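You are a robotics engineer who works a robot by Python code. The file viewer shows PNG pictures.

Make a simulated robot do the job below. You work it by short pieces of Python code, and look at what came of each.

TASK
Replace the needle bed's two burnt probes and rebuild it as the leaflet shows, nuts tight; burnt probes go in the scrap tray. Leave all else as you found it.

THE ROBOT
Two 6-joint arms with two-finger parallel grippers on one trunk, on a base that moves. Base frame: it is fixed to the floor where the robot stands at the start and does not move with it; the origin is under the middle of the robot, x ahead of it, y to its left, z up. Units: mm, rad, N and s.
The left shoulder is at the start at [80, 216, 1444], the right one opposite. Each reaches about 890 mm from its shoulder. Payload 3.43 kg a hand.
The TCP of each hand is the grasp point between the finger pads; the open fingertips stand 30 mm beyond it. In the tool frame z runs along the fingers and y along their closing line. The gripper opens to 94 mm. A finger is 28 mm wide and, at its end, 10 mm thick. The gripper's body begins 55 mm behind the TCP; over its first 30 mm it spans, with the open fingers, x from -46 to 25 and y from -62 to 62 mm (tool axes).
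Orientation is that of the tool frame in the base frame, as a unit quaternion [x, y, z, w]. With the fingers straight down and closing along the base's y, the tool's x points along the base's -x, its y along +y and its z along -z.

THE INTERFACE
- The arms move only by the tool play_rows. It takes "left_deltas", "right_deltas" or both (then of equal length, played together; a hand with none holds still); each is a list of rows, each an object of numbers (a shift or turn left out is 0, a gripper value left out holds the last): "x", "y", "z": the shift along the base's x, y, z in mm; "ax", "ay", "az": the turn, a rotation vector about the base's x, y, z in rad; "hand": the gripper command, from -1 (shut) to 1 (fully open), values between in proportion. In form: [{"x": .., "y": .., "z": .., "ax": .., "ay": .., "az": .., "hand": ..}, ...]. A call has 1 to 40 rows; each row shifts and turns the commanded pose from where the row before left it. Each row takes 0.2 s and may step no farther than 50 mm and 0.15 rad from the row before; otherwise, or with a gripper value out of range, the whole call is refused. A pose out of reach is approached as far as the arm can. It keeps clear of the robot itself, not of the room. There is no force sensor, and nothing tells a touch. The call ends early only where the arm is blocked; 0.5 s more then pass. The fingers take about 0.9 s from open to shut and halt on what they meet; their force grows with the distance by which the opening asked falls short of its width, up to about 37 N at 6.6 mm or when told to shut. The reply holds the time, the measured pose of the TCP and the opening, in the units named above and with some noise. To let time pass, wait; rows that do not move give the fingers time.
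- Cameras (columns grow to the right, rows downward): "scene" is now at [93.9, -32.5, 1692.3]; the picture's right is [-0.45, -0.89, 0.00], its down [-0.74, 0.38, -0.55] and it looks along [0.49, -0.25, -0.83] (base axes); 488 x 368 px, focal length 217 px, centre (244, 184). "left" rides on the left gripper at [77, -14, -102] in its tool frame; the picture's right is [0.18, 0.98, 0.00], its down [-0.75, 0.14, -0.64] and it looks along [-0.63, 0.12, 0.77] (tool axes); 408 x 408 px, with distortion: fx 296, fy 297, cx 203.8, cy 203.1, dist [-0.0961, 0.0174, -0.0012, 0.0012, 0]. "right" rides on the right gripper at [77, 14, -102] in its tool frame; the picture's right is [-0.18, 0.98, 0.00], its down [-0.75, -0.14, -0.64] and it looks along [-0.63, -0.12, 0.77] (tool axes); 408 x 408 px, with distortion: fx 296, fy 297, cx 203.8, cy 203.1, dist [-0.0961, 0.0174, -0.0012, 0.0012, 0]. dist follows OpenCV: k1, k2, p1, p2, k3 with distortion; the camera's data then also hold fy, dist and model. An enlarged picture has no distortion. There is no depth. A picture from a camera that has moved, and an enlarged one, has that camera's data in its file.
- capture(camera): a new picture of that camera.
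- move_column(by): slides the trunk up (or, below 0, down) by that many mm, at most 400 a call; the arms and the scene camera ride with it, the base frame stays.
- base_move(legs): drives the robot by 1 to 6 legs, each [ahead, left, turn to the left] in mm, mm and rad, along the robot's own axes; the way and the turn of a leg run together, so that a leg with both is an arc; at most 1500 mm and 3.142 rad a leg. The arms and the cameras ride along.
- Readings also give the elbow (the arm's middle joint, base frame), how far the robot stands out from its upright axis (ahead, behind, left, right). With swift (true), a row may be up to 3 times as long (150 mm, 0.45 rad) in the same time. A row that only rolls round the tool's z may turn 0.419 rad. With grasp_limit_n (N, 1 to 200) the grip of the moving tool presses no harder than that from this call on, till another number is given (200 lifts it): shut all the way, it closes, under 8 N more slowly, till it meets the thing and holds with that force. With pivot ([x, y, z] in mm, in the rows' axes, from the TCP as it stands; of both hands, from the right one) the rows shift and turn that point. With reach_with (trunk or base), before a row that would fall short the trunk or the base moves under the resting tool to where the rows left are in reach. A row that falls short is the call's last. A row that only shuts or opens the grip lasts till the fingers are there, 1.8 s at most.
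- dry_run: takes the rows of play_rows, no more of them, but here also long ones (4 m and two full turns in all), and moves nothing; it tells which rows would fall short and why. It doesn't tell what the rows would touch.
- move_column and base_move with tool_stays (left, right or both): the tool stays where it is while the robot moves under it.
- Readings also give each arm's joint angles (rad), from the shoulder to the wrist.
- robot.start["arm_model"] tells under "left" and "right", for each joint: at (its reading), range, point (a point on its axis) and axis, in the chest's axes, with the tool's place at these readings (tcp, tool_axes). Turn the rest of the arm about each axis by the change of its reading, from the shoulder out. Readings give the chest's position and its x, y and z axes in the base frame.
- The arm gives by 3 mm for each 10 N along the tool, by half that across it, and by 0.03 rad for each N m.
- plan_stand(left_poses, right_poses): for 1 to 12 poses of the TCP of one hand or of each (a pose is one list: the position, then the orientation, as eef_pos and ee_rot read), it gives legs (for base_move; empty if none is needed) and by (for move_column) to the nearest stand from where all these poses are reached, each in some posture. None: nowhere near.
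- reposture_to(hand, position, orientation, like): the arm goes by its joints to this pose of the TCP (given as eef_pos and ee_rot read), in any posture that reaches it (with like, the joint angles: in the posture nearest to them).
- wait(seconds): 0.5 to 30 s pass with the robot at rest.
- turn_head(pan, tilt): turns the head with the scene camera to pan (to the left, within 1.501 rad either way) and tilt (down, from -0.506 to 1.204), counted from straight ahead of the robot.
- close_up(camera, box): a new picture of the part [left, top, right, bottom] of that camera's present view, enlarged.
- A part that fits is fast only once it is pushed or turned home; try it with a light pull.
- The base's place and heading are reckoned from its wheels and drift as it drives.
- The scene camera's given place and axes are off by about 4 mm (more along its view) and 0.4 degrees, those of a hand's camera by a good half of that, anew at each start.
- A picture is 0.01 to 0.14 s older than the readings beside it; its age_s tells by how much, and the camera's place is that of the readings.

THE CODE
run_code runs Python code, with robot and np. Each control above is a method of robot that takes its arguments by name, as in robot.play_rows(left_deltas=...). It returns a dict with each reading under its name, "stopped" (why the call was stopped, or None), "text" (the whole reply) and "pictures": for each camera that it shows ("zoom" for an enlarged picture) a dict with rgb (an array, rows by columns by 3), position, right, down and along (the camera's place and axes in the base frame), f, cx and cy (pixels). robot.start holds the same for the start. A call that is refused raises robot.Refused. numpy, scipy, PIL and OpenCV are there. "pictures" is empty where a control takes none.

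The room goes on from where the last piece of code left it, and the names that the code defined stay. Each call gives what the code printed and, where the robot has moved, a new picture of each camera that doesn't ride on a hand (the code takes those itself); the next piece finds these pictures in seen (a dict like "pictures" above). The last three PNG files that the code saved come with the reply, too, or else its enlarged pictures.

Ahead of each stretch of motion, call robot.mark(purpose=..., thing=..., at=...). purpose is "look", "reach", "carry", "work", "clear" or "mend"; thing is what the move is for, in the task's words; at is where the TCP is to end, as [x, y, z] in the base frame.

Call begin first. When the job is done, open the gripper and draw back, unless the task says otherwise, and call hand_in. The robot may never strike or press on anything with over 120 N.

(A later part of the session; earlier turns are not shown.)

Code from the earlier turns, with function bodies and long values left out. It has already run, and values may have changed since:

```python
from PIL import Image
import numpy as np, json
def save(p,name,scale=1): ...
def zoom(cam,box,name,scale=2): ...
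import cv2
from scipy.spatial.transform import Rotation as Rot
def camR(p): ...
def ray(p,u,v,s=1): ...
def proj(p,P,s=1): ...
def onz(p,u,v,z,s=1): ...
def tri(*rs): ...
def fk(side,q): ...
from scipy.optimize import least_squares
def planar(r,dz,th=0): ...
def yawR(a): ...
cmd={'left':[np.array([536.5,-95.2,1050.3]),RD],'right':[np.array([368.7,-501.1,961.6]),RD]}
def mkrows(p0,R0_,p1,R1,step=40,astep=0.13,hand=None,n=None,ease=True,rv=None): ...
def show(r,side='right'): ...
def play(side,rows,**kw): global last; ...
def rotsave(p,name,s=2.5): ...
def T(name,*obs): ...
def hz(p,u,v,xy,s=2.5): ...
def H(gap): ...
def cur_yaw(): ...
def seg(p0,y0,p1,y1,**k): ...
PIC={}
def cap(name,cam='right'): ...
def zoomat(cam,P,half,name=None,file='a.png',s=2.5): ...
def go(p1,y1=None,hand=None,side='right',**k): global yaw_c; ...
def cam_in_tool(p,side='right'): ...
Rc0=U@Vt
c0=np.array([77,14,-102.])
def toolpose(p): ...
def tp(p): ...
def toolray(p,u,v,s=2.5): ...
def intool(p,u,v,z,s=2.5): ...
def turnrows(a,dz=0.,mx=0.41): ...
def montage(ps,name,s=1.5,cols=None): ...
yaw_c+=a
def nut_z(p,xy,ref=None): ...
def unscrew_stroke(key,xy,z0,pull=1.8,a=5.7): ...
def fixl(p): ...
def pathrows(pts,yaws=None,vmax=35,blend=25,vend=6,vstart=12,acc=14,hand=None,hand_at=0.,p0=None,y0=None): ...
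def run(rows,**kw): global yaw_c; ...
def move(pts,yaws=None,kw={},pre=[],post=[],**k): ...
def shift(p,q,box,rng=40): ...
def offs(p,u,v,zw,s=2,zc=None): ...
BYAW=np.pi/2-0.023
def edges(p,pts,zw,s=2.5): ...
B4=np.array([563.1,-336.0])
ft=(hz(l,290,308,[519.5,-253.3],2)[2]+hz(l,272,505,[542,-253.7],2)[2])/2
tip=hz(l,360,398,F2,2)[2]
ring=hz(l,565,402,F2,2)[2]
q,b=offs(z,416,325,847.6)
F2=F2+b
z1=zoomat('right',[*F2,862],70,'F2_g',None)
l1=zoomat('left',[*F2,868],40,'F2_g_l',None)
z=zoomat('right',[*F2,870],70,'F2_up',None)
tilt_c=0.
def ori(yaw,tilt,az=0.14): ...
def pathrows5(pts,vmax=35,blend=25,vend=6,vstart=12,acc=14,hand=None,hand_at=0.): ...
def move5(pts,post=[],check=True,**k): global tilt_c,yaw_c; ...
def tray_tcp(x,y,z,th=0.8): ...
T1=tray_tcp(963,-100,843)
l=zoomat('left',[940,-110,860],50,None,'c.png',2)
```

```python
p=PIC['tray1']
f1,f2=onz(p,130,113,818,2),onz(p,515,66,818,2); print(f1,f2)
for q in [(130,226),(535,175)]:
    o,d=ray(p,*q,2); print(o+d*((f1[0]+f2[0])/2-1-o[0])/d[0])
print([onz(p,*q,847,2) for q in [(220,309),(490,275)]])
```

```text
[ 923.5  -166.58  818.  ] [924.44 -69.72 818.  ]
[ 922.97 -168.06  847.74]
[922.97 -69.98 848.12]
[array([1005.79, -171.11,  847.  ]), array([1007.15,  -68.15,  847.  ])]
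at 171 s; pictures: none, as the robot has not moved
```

```python
T1=tray_tcp(964,-100,844.5)
r=move5([[*T1,0.14,0.8]],vmax=14,vstart=8,vend=4,post=[dict(),dict(hand=H(24)),dict()],check=False)
save(cap('tray1b'),'a.png',2)
robot.mark(purpose='reach',thing='burnt blue probe',at=[*B4,883])
B4=np.array([564.0,-336.0])
r=move5([[*(T1+[-35,-5,42]),0.14,0.8],[820,-160,935,0.45,0.6],[630,-300,942,1.35,0.05],[*B4,942,BYAW,0],[*B4,920,BYAW,0]],blend=[20,40,40,10],vend=6,check=False)
z=zoomat('right',[*B4,865],70,'B4_b',None); l=zoomat('left',[*B4,868],36,'B4_b_l',None)
montage([l,z],'b.png',2); s=zoomat('scene',[960,-120,835],41,None,'c.png',2)
```

```text
t 172.5 stopped None right pos [ 941.4 -104.4  864.3] rot [-0.066, 0.918, 0.026, 0.389] gap 23.8 q [-0.164, 0.691, 0.0, 0.511, -0.052, -0.403, 0.063] chest [ 180.6    0.6 1413. ]
   err [-1.29 -1.4  -3.4 ] [-0.0034, -0.0019, 0.002]
t 176.3 stopped None right pos [ 564.6 -336.9  918. ] rot [-0.698, 0.716, 0.001, -0.001] gap 23.8 q [0.387, -0.056, 0.0, 1.979, 0.0, -1.925, -1.929] chest [ 179.4   -0.6 1412.3]
   err [ 0.6 -0.9 -2. ] [0.0, 0.0028, -0.0025]
at 176 s; pictures: scene, a.png, b.png, c.png
```

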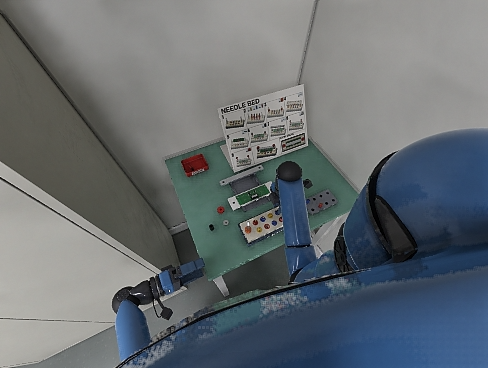

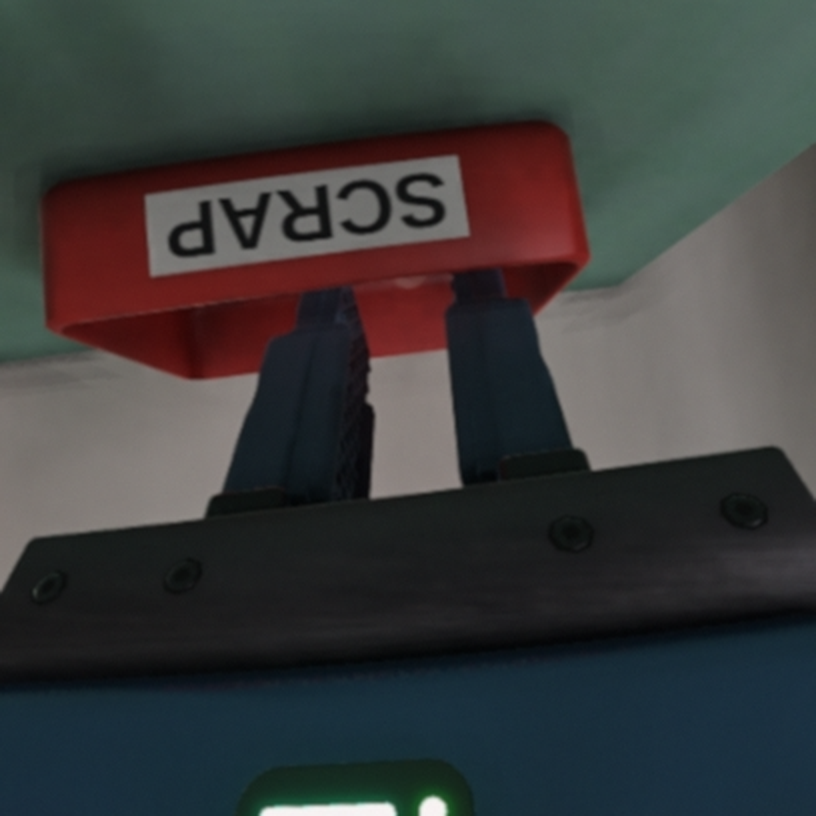

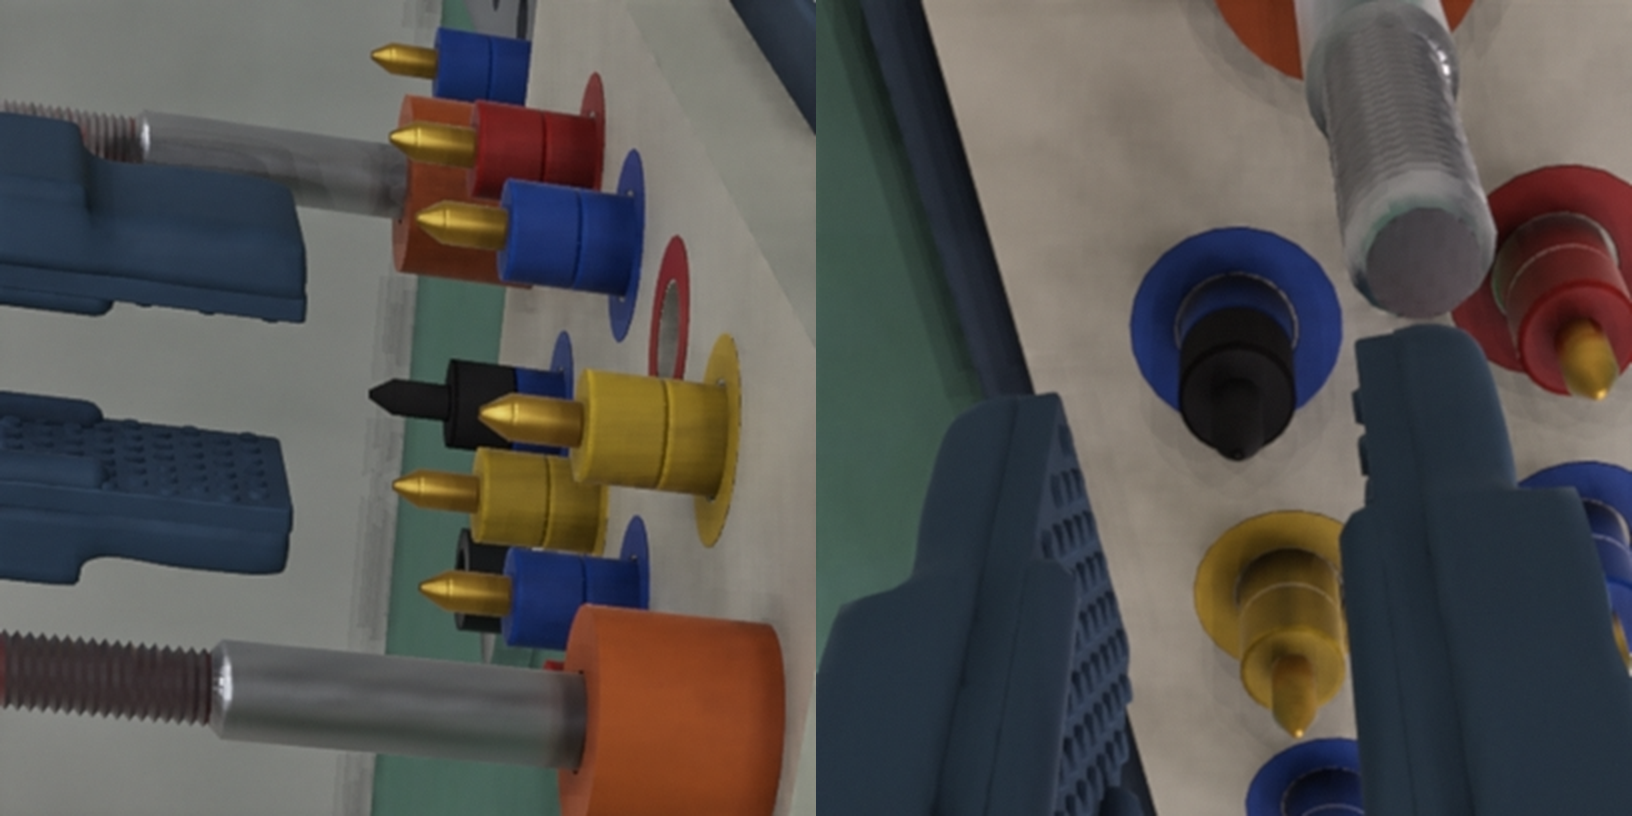

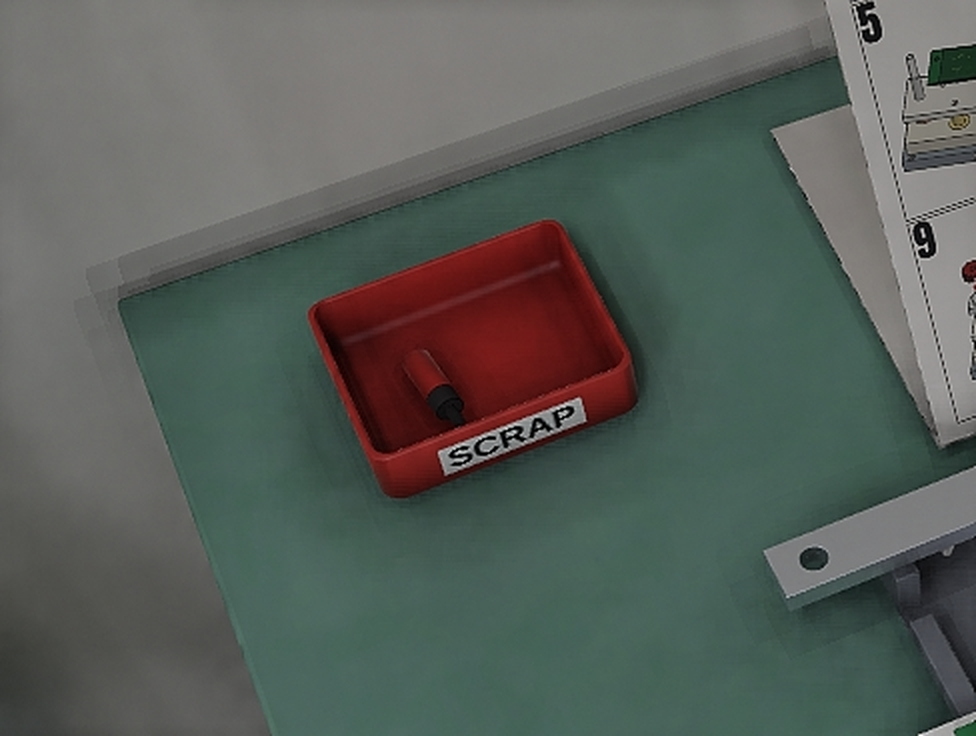

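```python
ft=(hz(l,304,320,[552,-322],2)[2]+hz(l,292,508,[576.3,-322.3],2)[2])/2; tip=hz(l,369,395,B4,2)[2]
print('fingertips',ft,'tip',tip)
zoff=920-(ft-(tip-875.5)); print('offset',zoff)
q,b=offs(z,420,327,847.6,zc=920-(zoff-32.3)); print(q,b)
B4=B4+b; zg=850.5+zoff
r=move([[*B4,910],[*B4,zg]],blend=4,vmax=14,vstart=8,vend=3,post=[dict(),dict(hand=-1)])
z1=zoomat('right',[*B4,862],70,'B4_g',None); l1=zoomat('left',[*B4,868],40,'B4_g_l',None)
robot.mark(purpose='work',thing='pull the burnt blue probe',at=[*B4,913])
r=move([[*B4,913]],vmax=8,vstart=2.5,acc=2.5,vend=6)
z=zoomat('right',[*B4,870],70,'B4_up',None); l=zoomat('left',[*B4,868],40,'B4_up_l',None)
montage([l1,z1,l,z],'a.png',1.7,2)
```

```text
fingertips 886.5790043741324 tip 875.3069797085024
offset 33.227975334369944
[-0.73  0.08] [-0.06  0.73]
t 178.1 stopped None right pos [ 563.6 -336.4  882.7] rot [-0.698, 0.716, 0.0, 0.0] gap 10.8 q [0.384, -0.075, 0.0, 1.887, 0.0, -1.813, -1.925] chest [ 179.1   -0.4 1412.3]
   err [-0.34 -1.13 -1.03] [-0.0, 0.0, -0.0025]
t 179.5 stopped None right pos [ 564.4 -337.9  910.6] rot [-0.698, 0.716, 0.0, 0.0] gap 10.8 q [0.386, -0.063, 0.0, 1.965, 0.0, -1.904, -1.927] chest [ 179.1   -0.4 1412.3]
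   err [ 0.46 -2.63 -2.4 ] [-0.0, 0.0, -0.0025]
at 179 s; pictures: scene, a.png
```

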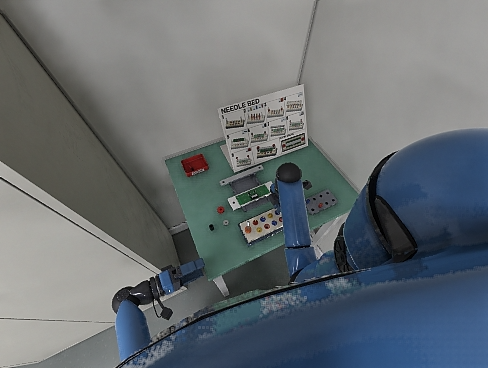

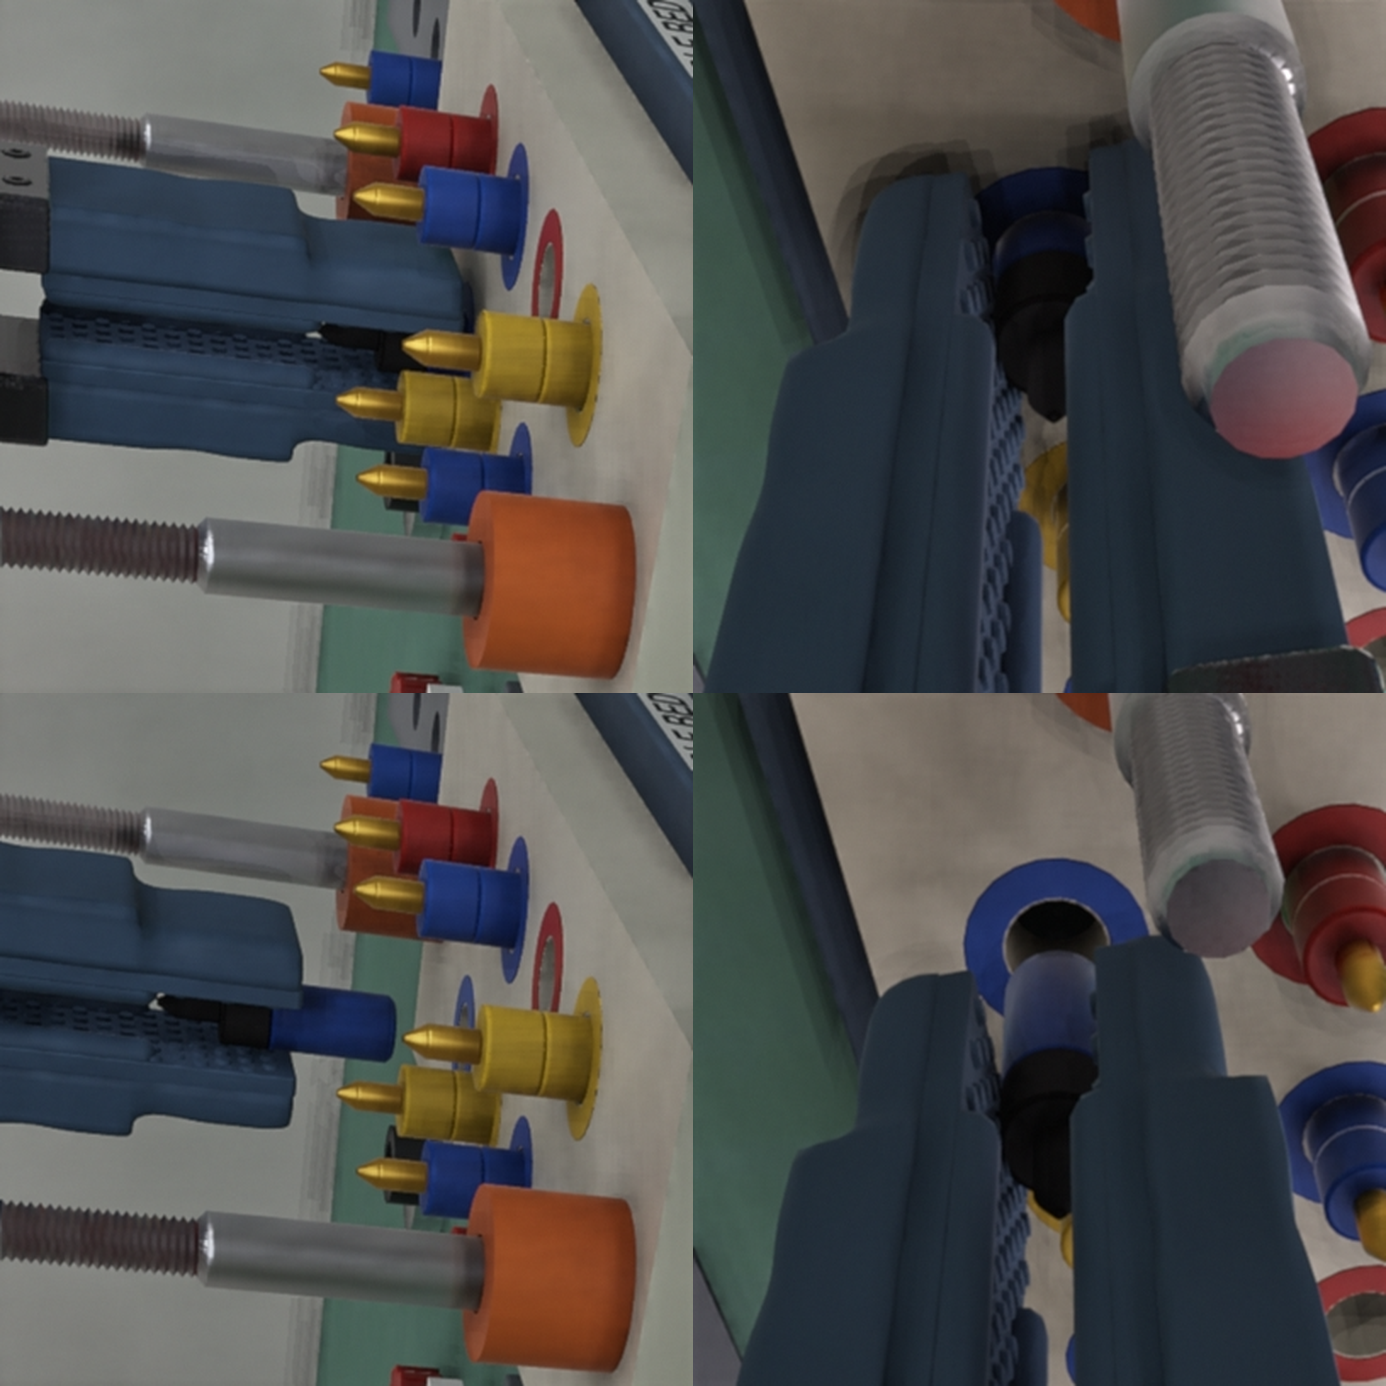

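```python
T2=tray_tcp(965,-130,845)
robot.mark(purpose='carry',thing='burnt blue probe to the scrap tray',at=T2.tolist())
r=move5([[*B4,942,BYAW,0],[640,-300,942,1.3,0.05],[825,-165,935,0.35,0.65],[*(T2+[-24,-3,32]),0.14,0.8],[*T2,0.14,0.8]],blend=[12,40,40,15],vend=4,post=[dict(),dict(hand=H(24)),dict()])
if r is not None:
    save(cap('tray2'),'a.png',1.5)
    NB=np.array([551.5,-485.5])
    robot.mark(purpose='reach',thing='new blue probe',at=[*NB,870.5])
    r=move5([[*(T2+[-35,-5,42]),0.14,0.8],[815,-185,940,0.4,0.6],[660,-420,942,1.3,0.05],[*NB,935,BYAW,0],[*NB,907,BYAW,0]],blend=[20,40,40,14],vend=6,check=False)
    z=zoomat('right',[*NB,848],70,'NB_a',None); l=zoomat('left',[*NB,855],34,'NB_a_l',None)
    montage([l,z],'b.png',2); s=zoomat('scene',[960,-120,835],41,None,'c.png',2)
```

```text
t 184.1 stopped None right pos [ 943.3 -134.1  866.8] rot [-0.065, 0.92, 0.027, 0.387] gap 23.4 q [-0.108, 0.661, 0.0, 0.579, 0.052, -0.447, -0.07] chest [ 179.3   -0.3 1412.3]
   err [-0.39 -1.1  -1.4 ] [-0.0011, 0.0036, 0.0008]
t 188.5 stopped None right pos [ 551.  -485.8  905.5] rot [-0.698, 0.716, 0.0, 0.002] gap 23.4 q [0.754, 0.126, 0.0, 1.728, 0.003, -1.854, -2.295] chest [ 179.3   -0.5 1412.3]
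   err [-0.5 -0.3 -1.5] [0.0028, -0.0029, -0.0025]
at 189 s; pictures: scene, a.png, b.png, c.png
```

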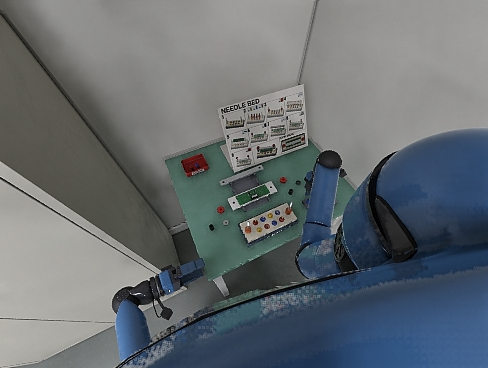

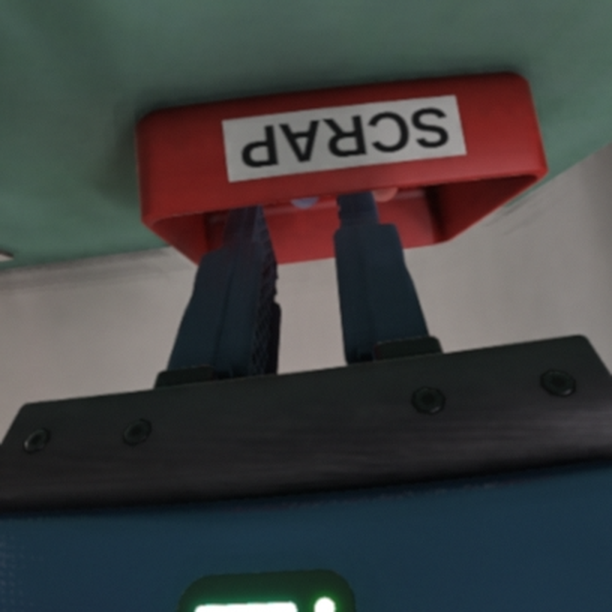

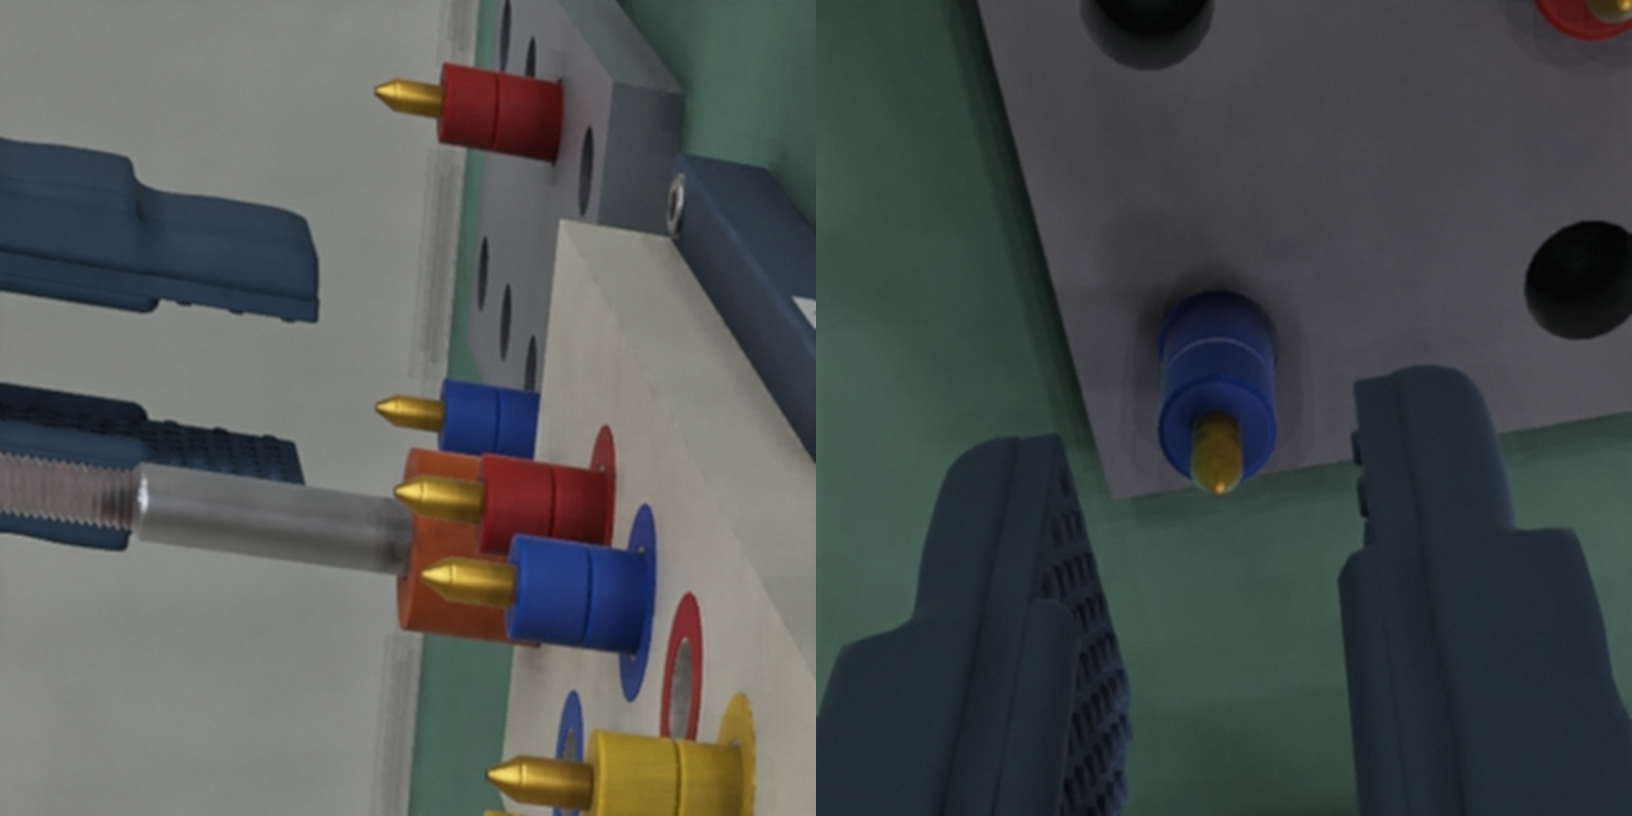

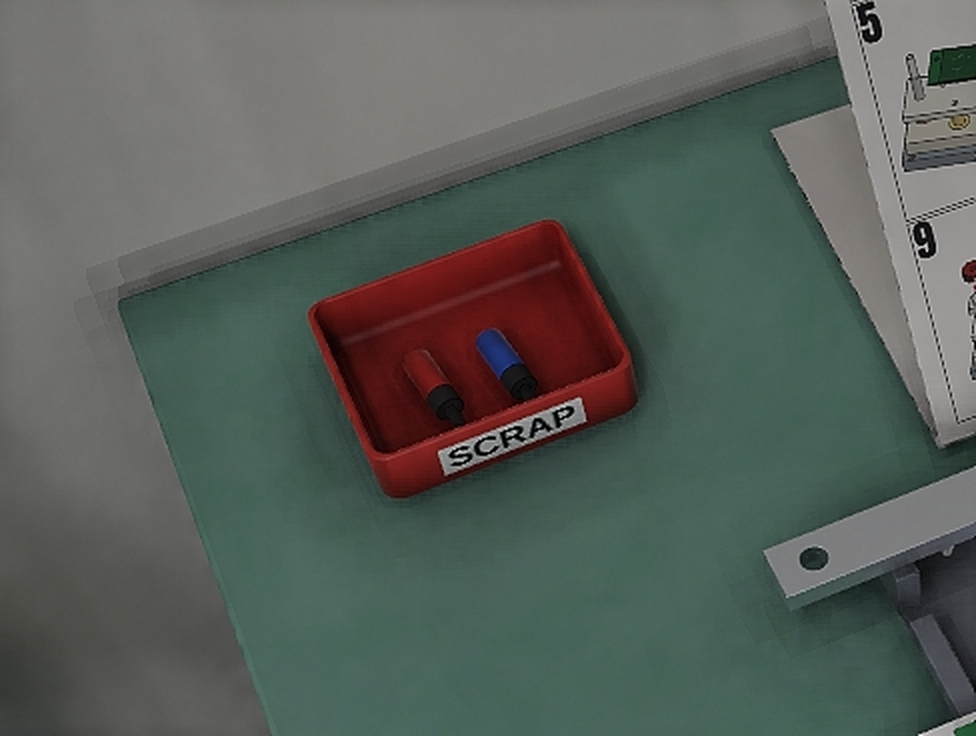

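```python
ft=hz(l,317,321,[539.8,-471.3],2)[2]; tip=hz(l,375,408,NB,2)[2]; bt=hz(l,443,417,NB,2)[2]; ref=hz(l,394,492,[529.9,-335.5],2)[2]
print('fingertips',ft,'tip',tip,'body top',bt,'F4 tip',ref,'red tip',hz(l,374,91,[511,-521],2)[2])
dz=ref-875.5; zoff=907-(ft-dz); print('offset',zoff)
zc=907-(zoff-32.3)
print(offs(z,403,490,tip-dz,zc=zc),offs(z,402,433,bt-dz,zc=zc),offs(z,402,350,829.5,zc=zc))
```

```text
fingertips 873.201448528178 tip 861.0655267028742 body top 849.3535236119675 F4 tip 875.5142772048813 red tip 861.1313139816934
offset 33.81282867670325
(array([-0.51, -1.52]), array([1.53, 0.48])) (array([-0.38, -1.68]), array([1.69, 0.34])) (array([-0.28, -1.83]), array([1.83, 0.24]))
at 189 s; pictures: none, as the robot has not moved
```

```python
NB=NB+[1.7,0.3]
r=move([[*NB,897],[*NB,870.6]],blend=4,vmax=14,vstart=8,vend=3,post=[dict(),dict(hand=-1)])
z1=zoomat('right',[*NB,848],70,'NB_g',None)
robot.mark(purpose='carry',thing='new blue probe to its socket',at=[*B4,884])
r=move([[*NB,897]],vmax=10,vstart=3,acc=4,vend=10)
z=zoomat('right',[*NB,858],70,'NB_up',None); l=zoomat('left',[*NB,860],34,'NB_up_l',None)
montage([z1,z,l],'a.png',1.5)
```

```text
t 190.3 stopped None right pos [ 552.4 -485.7  869.1] rot [-0.698, 0.716, -0.003, -0.003] gap 10.7 q [0.747, 0.117, 0.0, 1.625, -0.005, -1.74, -2.288] chest [ 179.1   -0.5 1412.3]
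   err [-0.8 -0.5 -1.5] [-0.0085, 0.0001, -0.0025]
t 191.7 stopped None right pos [ 553.  -485.9  895. ] rot [-0.698, 0.716, -0.003, -0.003] gap 10.7 q [0.749, 0.122, 0.0, 1.7, -0.005, -1.822, -2.29] chest [ 179.2   -0.5 1412.3]
   err [-0.2 -0.7 -2. ] [-0.0085, 0.0001, -0.0025]
at 192 s; pictures: scene, a.png
```

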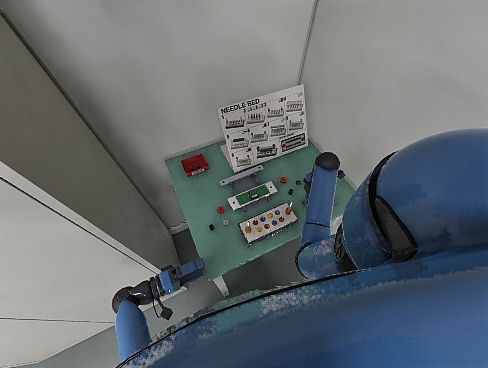

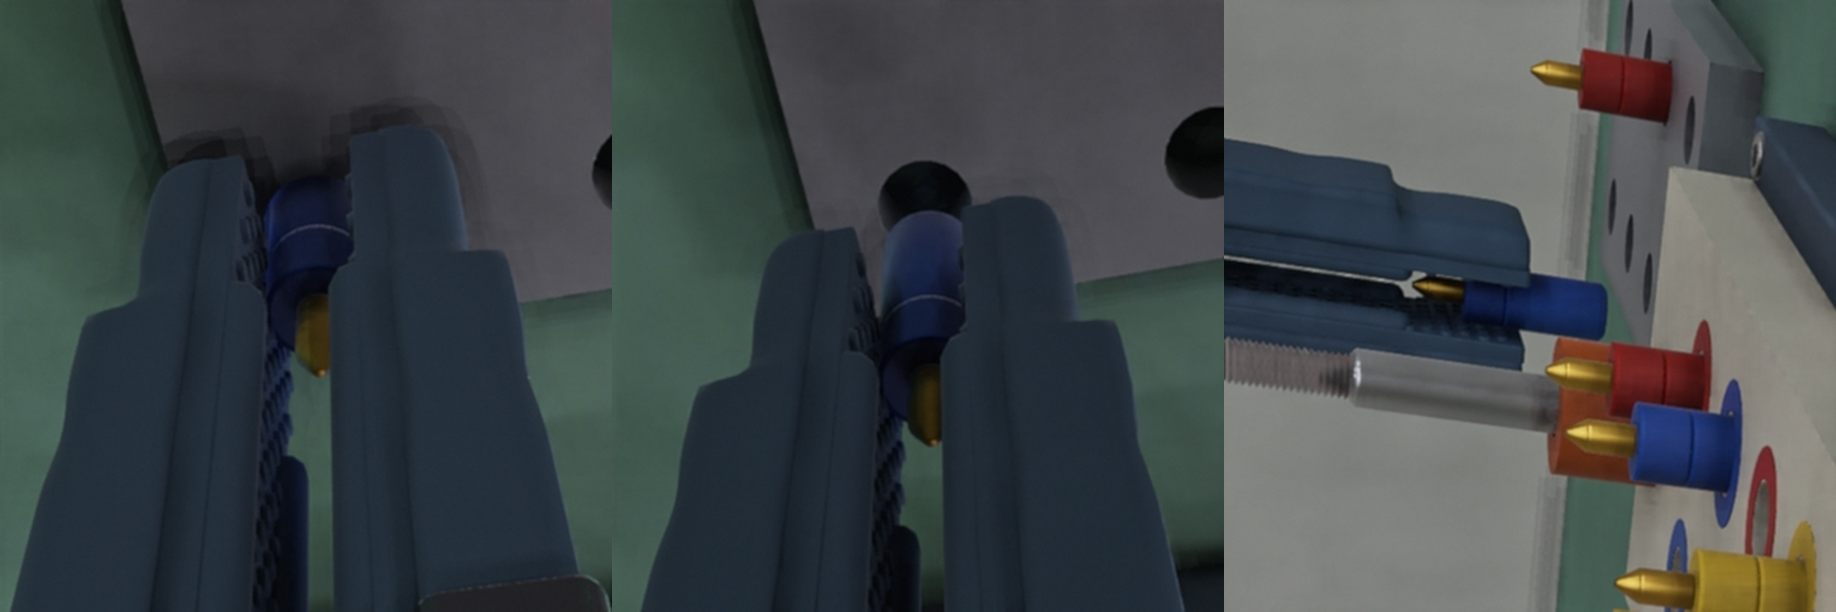

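```python
r=move([[*NB,935],[607,-430,942],[607,-340,942],[*B4,935],[*B4,913]],blend=[20,30,20,12],vmax=28,vstart=12,vend=5)
z=zoomat('right',[*B4,870],70,'B4_in0',None); l=zoomat('left',[*B4,868],34,'B4_in0_l',None)
montage([PIC['B4_up'],z],'a.png',2); save(l,'b.png',2.5)
```

```text
t 194.4 stopped None right pos [ 562.6 -334.7  910.1] rot [-0.698, 0.716, -0.003, -0.003] gap 10.7 q [0.377, -0.066, 0.0, 1.967, -0.005, -1.901, -1.92] chest [ 179.2   -0.4 1412.3]
   err [-1.34  0.57 -2.9 ] [-0.0085, 0.0001, -0.0025]
at 194 s; pictures: scene, a.png, b.png
```

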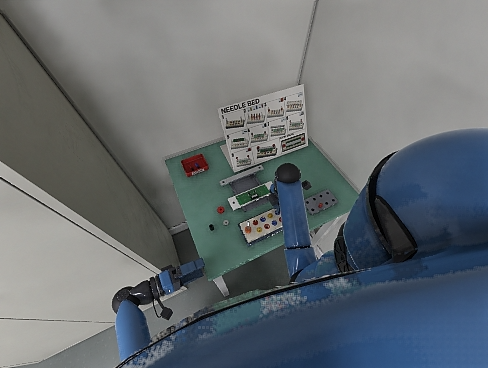

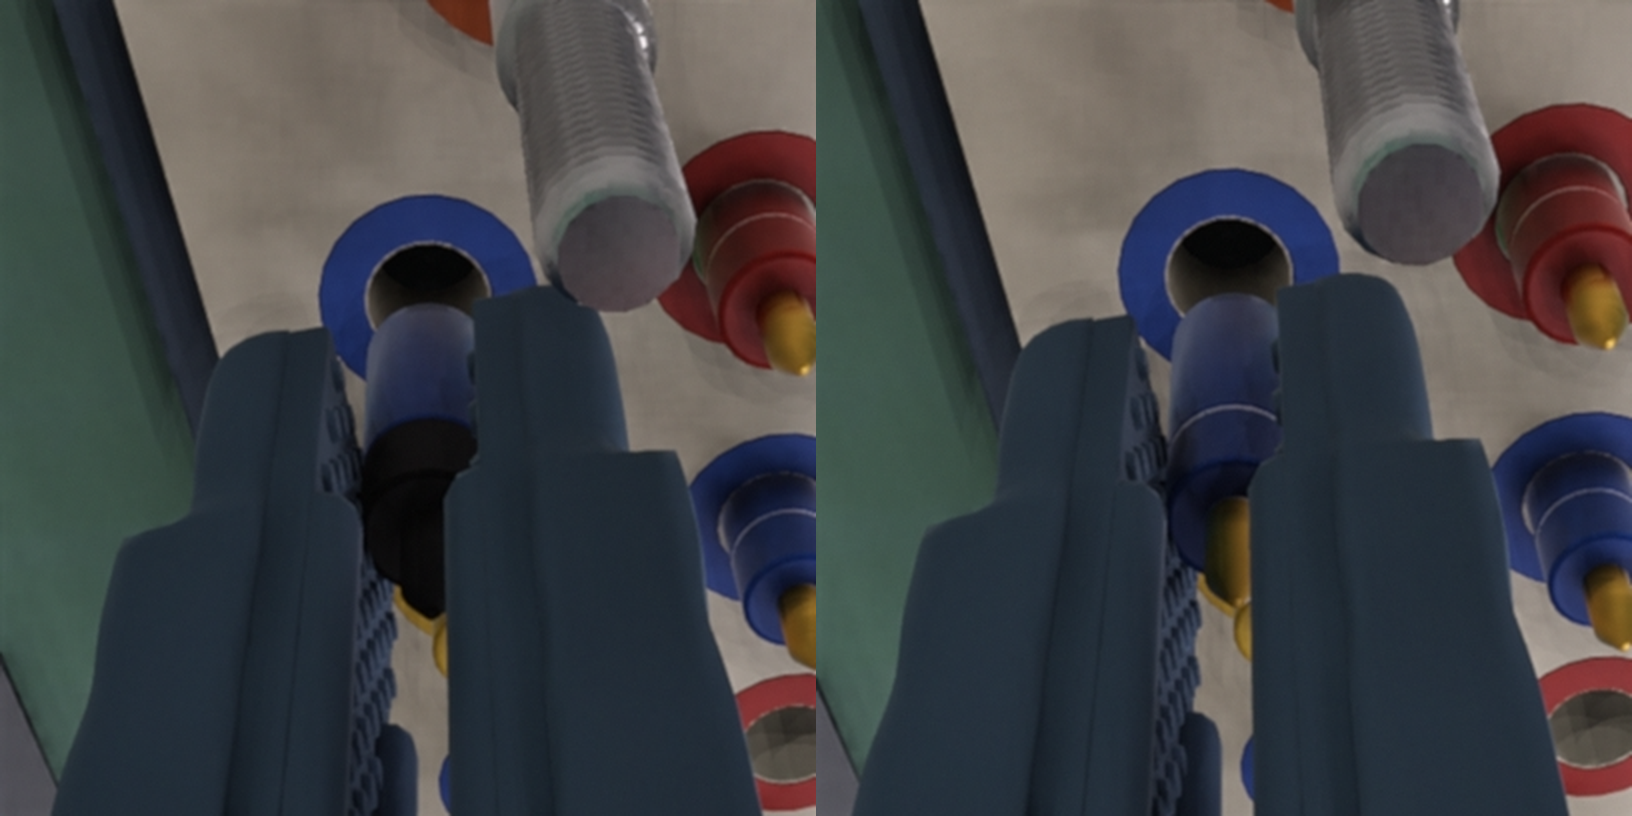

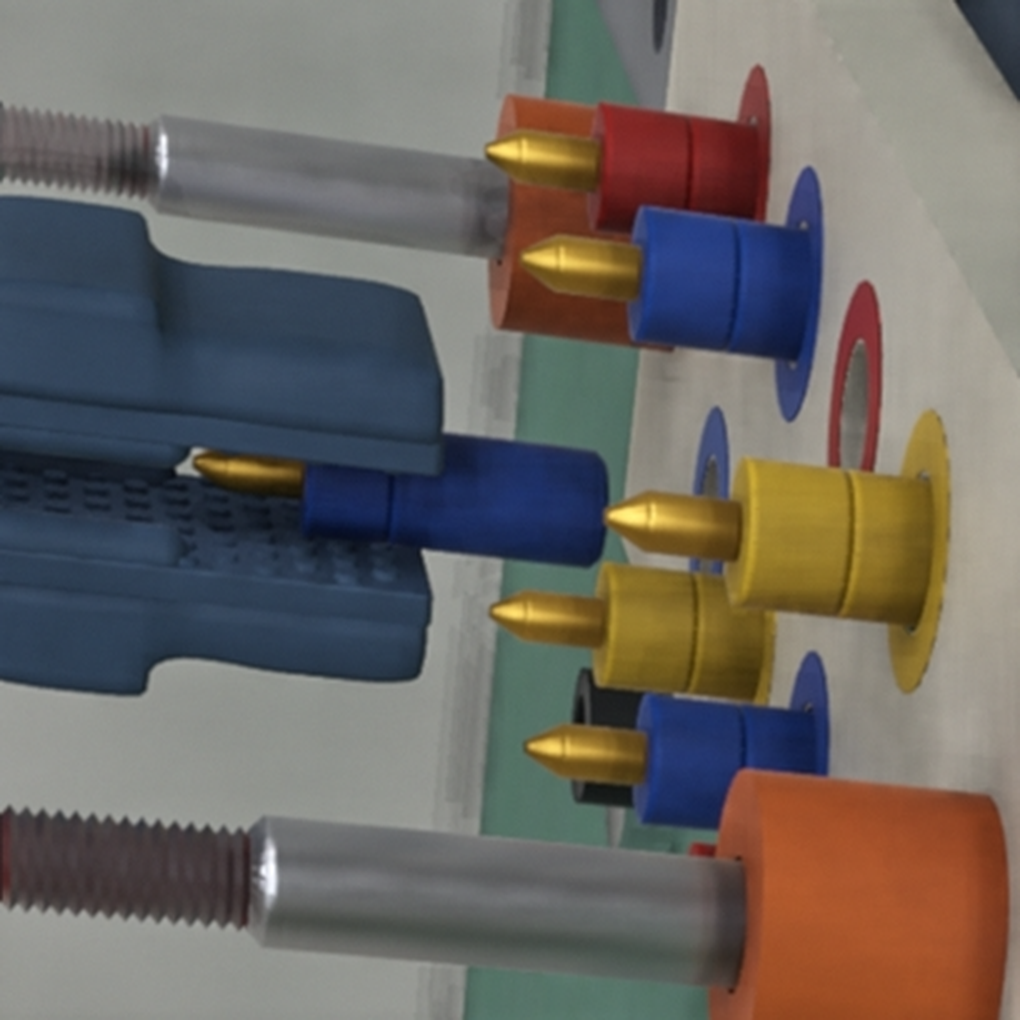

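```python
ft=(hz(l,440,472,[558.3,-321],2.5)[2]+hz(l,430,596,[569.5,-321.3],2.5)[2])/2
ref=hz(l,489,611,[564.6,-301.5],2.5)[2]; pb=hz(l,600,507,B4,2.5)[2]; pt=hz(l,194,462,B4,2.5)[2]; gr=hz(l,386,500,B4,2.5)[2]
print('fingertips',ft,'B3 tip',ref,'probe bottom',pb,'probe tip',pt,'groove',gr,'ring',hz(l,710,515,B4,2.5)[2])
dz=ref-875.5; hs=30+(ft-dz)-847.5; print('socket at tool z',hs)
def fit_ring(p,mask,zt,seed,rmin,rmax,outer=True):
    """circle through the mask's outline, unprojected on the tool plane z=zt"""
    cs,_=cv2.findContours(mask.astype(np.uint8),cv2.RETR_LIST,cv2.CHAIN_APPROX_NONE)
    pts=np.array([intool(p,u,v,zt,1)[:2] for c in cs for u,v in c[:,0,:]])
    c=np.array(seed,float)
    r0=(rmin+rmax)/2
    for tol in ((rmax-rmin)/2,0.6,0.3,0.2,0.15):
        k=np.abs(np.linalg.norm(pts-c,axis=1)-r0)<tol
        s=least_squares(lambda x:np.linalg.norm(pts[k]-x[:2],axis=1)-x[2],[*c,r0],loss='soft_l1',f_scale=0.1); c=s.x[:2]; r0=s.x[2]
    return c,r0,int(k.sum())
def blue(p): a=p['rgb'].astype(int); return (a[...,2]>a[...,0]*1.7+12)&(a[...,2]>a[...,1]*1.5+8)
def red(p): a=p['rgb'].astype(int); return (a[...,0]>a[...,1]*1.9+10)&(a[...,0]>a[...,2]*1.9+10)
seed=intool(z,413,272,hs,2)[:2]; print(seed,fit_ring(z,blue(z),hs,seed,11,13.4))
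print('probe foot edge',intool(z,414,294,30+ft-pb-1,2),'groove edge',intool(z,423,405,30+ft-gr,2))
zu=PIC['B4_up']; seed=intool(zu,428,298,hs+0.5,2)[:2]; print('ref',fit_ring(zu,blue(zu),hs+0.5,seed,11,13.4),intool(zu,426,304,45.5,2))
```

```text
fingertips 879.3017584015622 B3 tip 875.6035917727961 probe bottom 860.0099470959068 probe tip 903.4753495050992 groove 883.1406059283495 ring 847.85413110395
socket at tool z 61.6981666287661
[ 3.68 -0.34] (array([ 3.12, -0.46]), np.float64(11.112273988155595), 196)
probe foot edge [ 7.48  0.52 48.29] groove edge [ 7.66  1.38 26.16]
ref (array([ 1.54, -0.42]), np.float64(11.067272732521955), 181) [ 8.96  0.82 45.5 ]
at 194 s; pictures: none, as the robot has not moved
```

```python
def draw(p,circles,name,s=2.5):
    im=cv2.resize(p['rgb'],None,fx=s,fy=s,interpolation=cv2.INTER_CUBIC).copy()
    for (cx_,cy_,zt,rad,col) in circles:
        for t in np.linspace(0,2*np.pi,48,endpoint=False):
            q=Rc0.T@(np.array([cx_+rad*np.cos(t),cy_+rad*np.sin(t),zt])-c0)
            u=(q[0]/q[2]*p['f']+p['cx']+0.5)*s-0.5; v=(q[1]/q[2]*p['f']+p['cy']+0.5)*s-0.5
            cv2.circle(im,(int(round(u)),int(round(v))),1,col,-1)
    Image.fromarray(im).save(name)
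draw(z,[(3.12,-0.46,hs,11.11,(255,255,0)),(3.12,-0.46,hs,6.3,(255,255,0)),(1.55,-0.3,48.3,6,(0,255,0)),(1.7,-0.3,26.2,6,(0,255,0))],'a.png')
r=run([dict(y=-1.6,z=-3),dict(z=-4),dict(z=-2)])
z=zoomat('right',[*B4,862],60,'B4_in1',None); l=zoomat('left',[*B4,868],34,'B4_in1_l','c.png')
seed=[1.8,-0.4]; c,rr,n=fit_ring(z,blue(z),hs-9,seed,10.3,12); print(c,rr,n)
draw(z,[(*c,hs-9,rr,(255,255,0)),(*c,hs-9,6.3,(255,255,0)),(1.55,-0.3,48.3,6,(0,255,0))],'b.png')
```

```text
t 195.3 stopped None right pos [ 562.8 -336.7  902.5] rot [-0.698, 0.716, -0.003, -0.003] gap 10.7 q [0.382, -0.068, 0.0, 1.943, -0.005, -1.874, -1.923] chest [ 179.1   -0.4 1412.3]
   err [-1.14  0.17 -1.5 ] [-0.0085, 0.0001, -0.0025]
[ 1.88 -0.02] 11.01622531539498 152
at 195 s; pictures: scene, a.png, c.png, b.png
```

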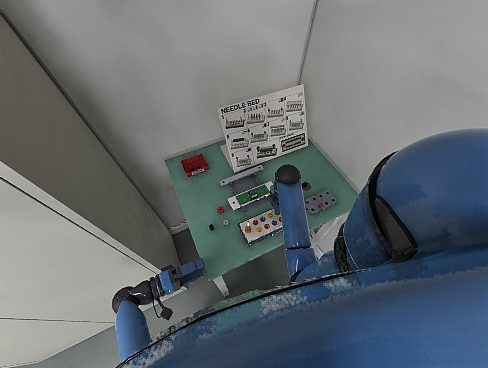

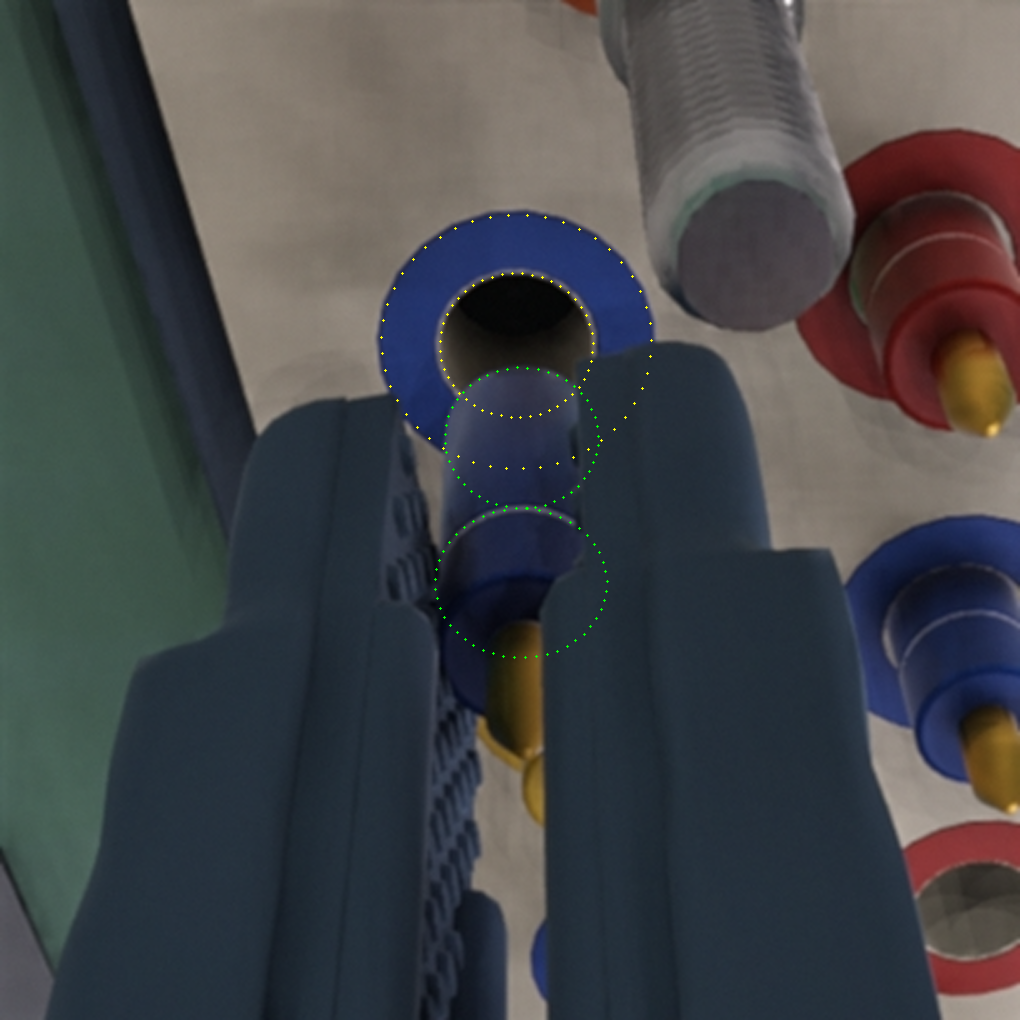

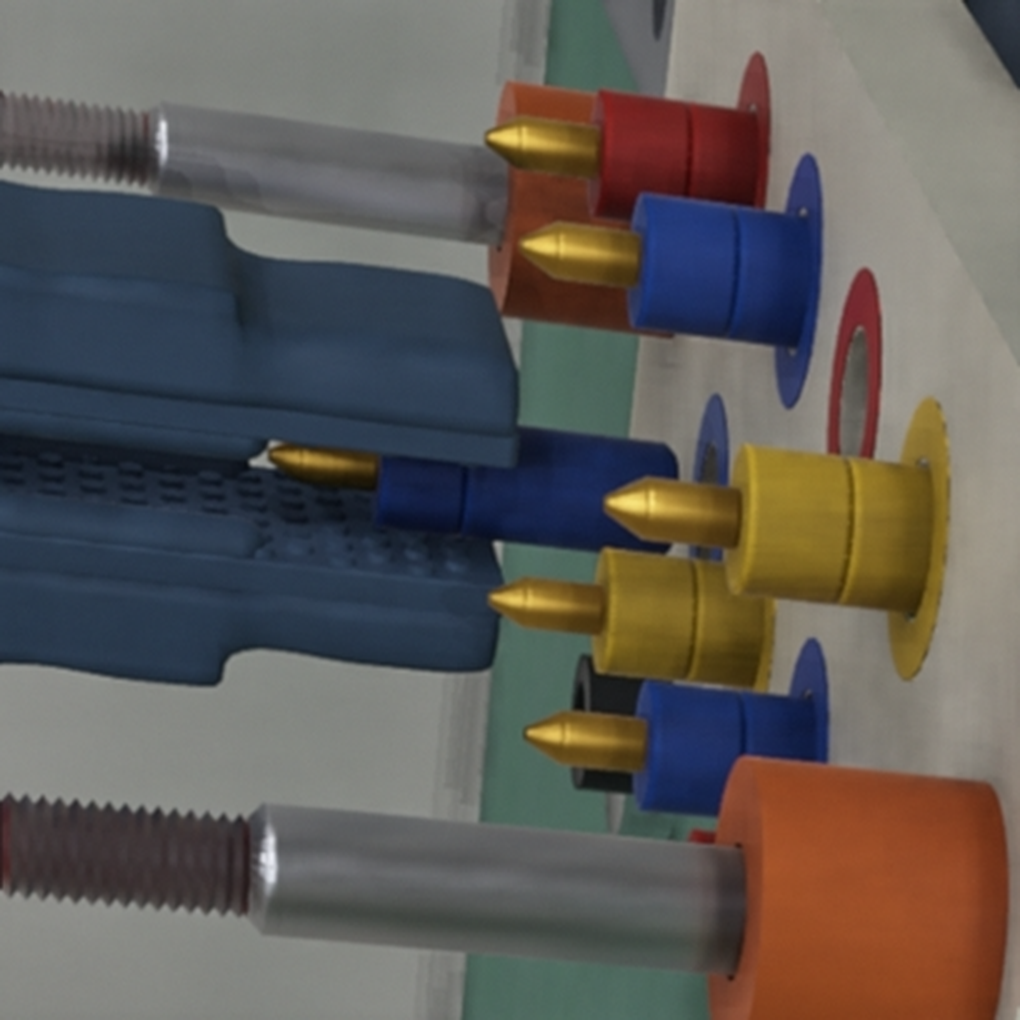

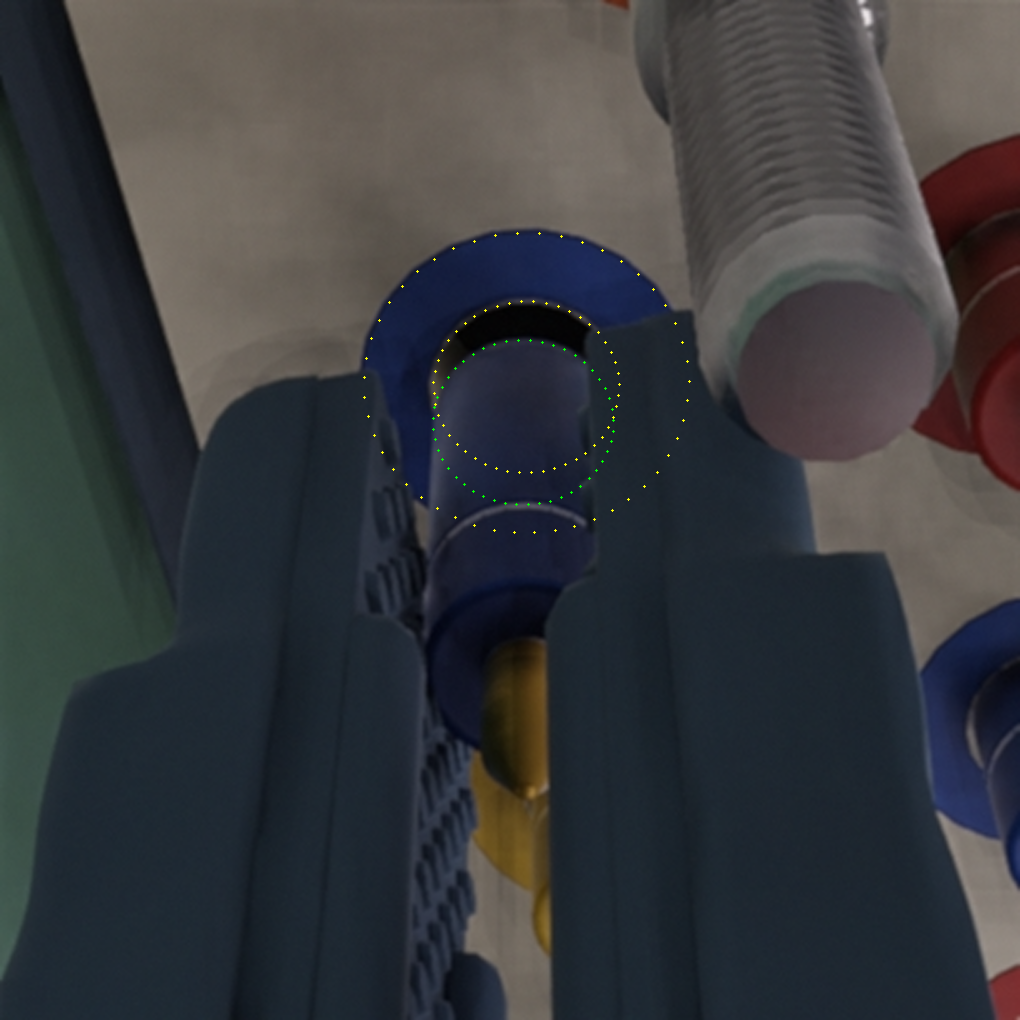

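```python
robot.mark(purpose='work',thing='press the new blue probe home',at=[*cmd['right'][0][:2],883])
r=run([dict(x=-0.25,y=-0.3,z=-1.5),dict(z=-2),dict(z=-2.5),dict(z=-3),dict(z=-3),dict(z=-3),dict(z=-2.5),dict(z=-1.5)])
z=zoomat('right',[*B4,860],60,'B4_in2','b.png'); l=zoomat('left',[*B4,868],34,'B4_in2_l','a.png')
print(cmd['right'][0])
```

```text
t 197.2 stopped None right pos [ 562.7 -338.3  883. ] rot [-0.698, 0.716, -0.002, -0.002] gap 10.7 q [0.384, -0.077, 0.0, 1.888, -0.005, -1.813, -1.925] chest [ 179.1   -0.2 1412.3]
   err [-0.99 -1.13 -2.  ] [-0.0057, 0.0001, -0.0025]
[ 563.69 -337.17  885.  ]
at 197 s; pictures: scene, b.png, a.png
```

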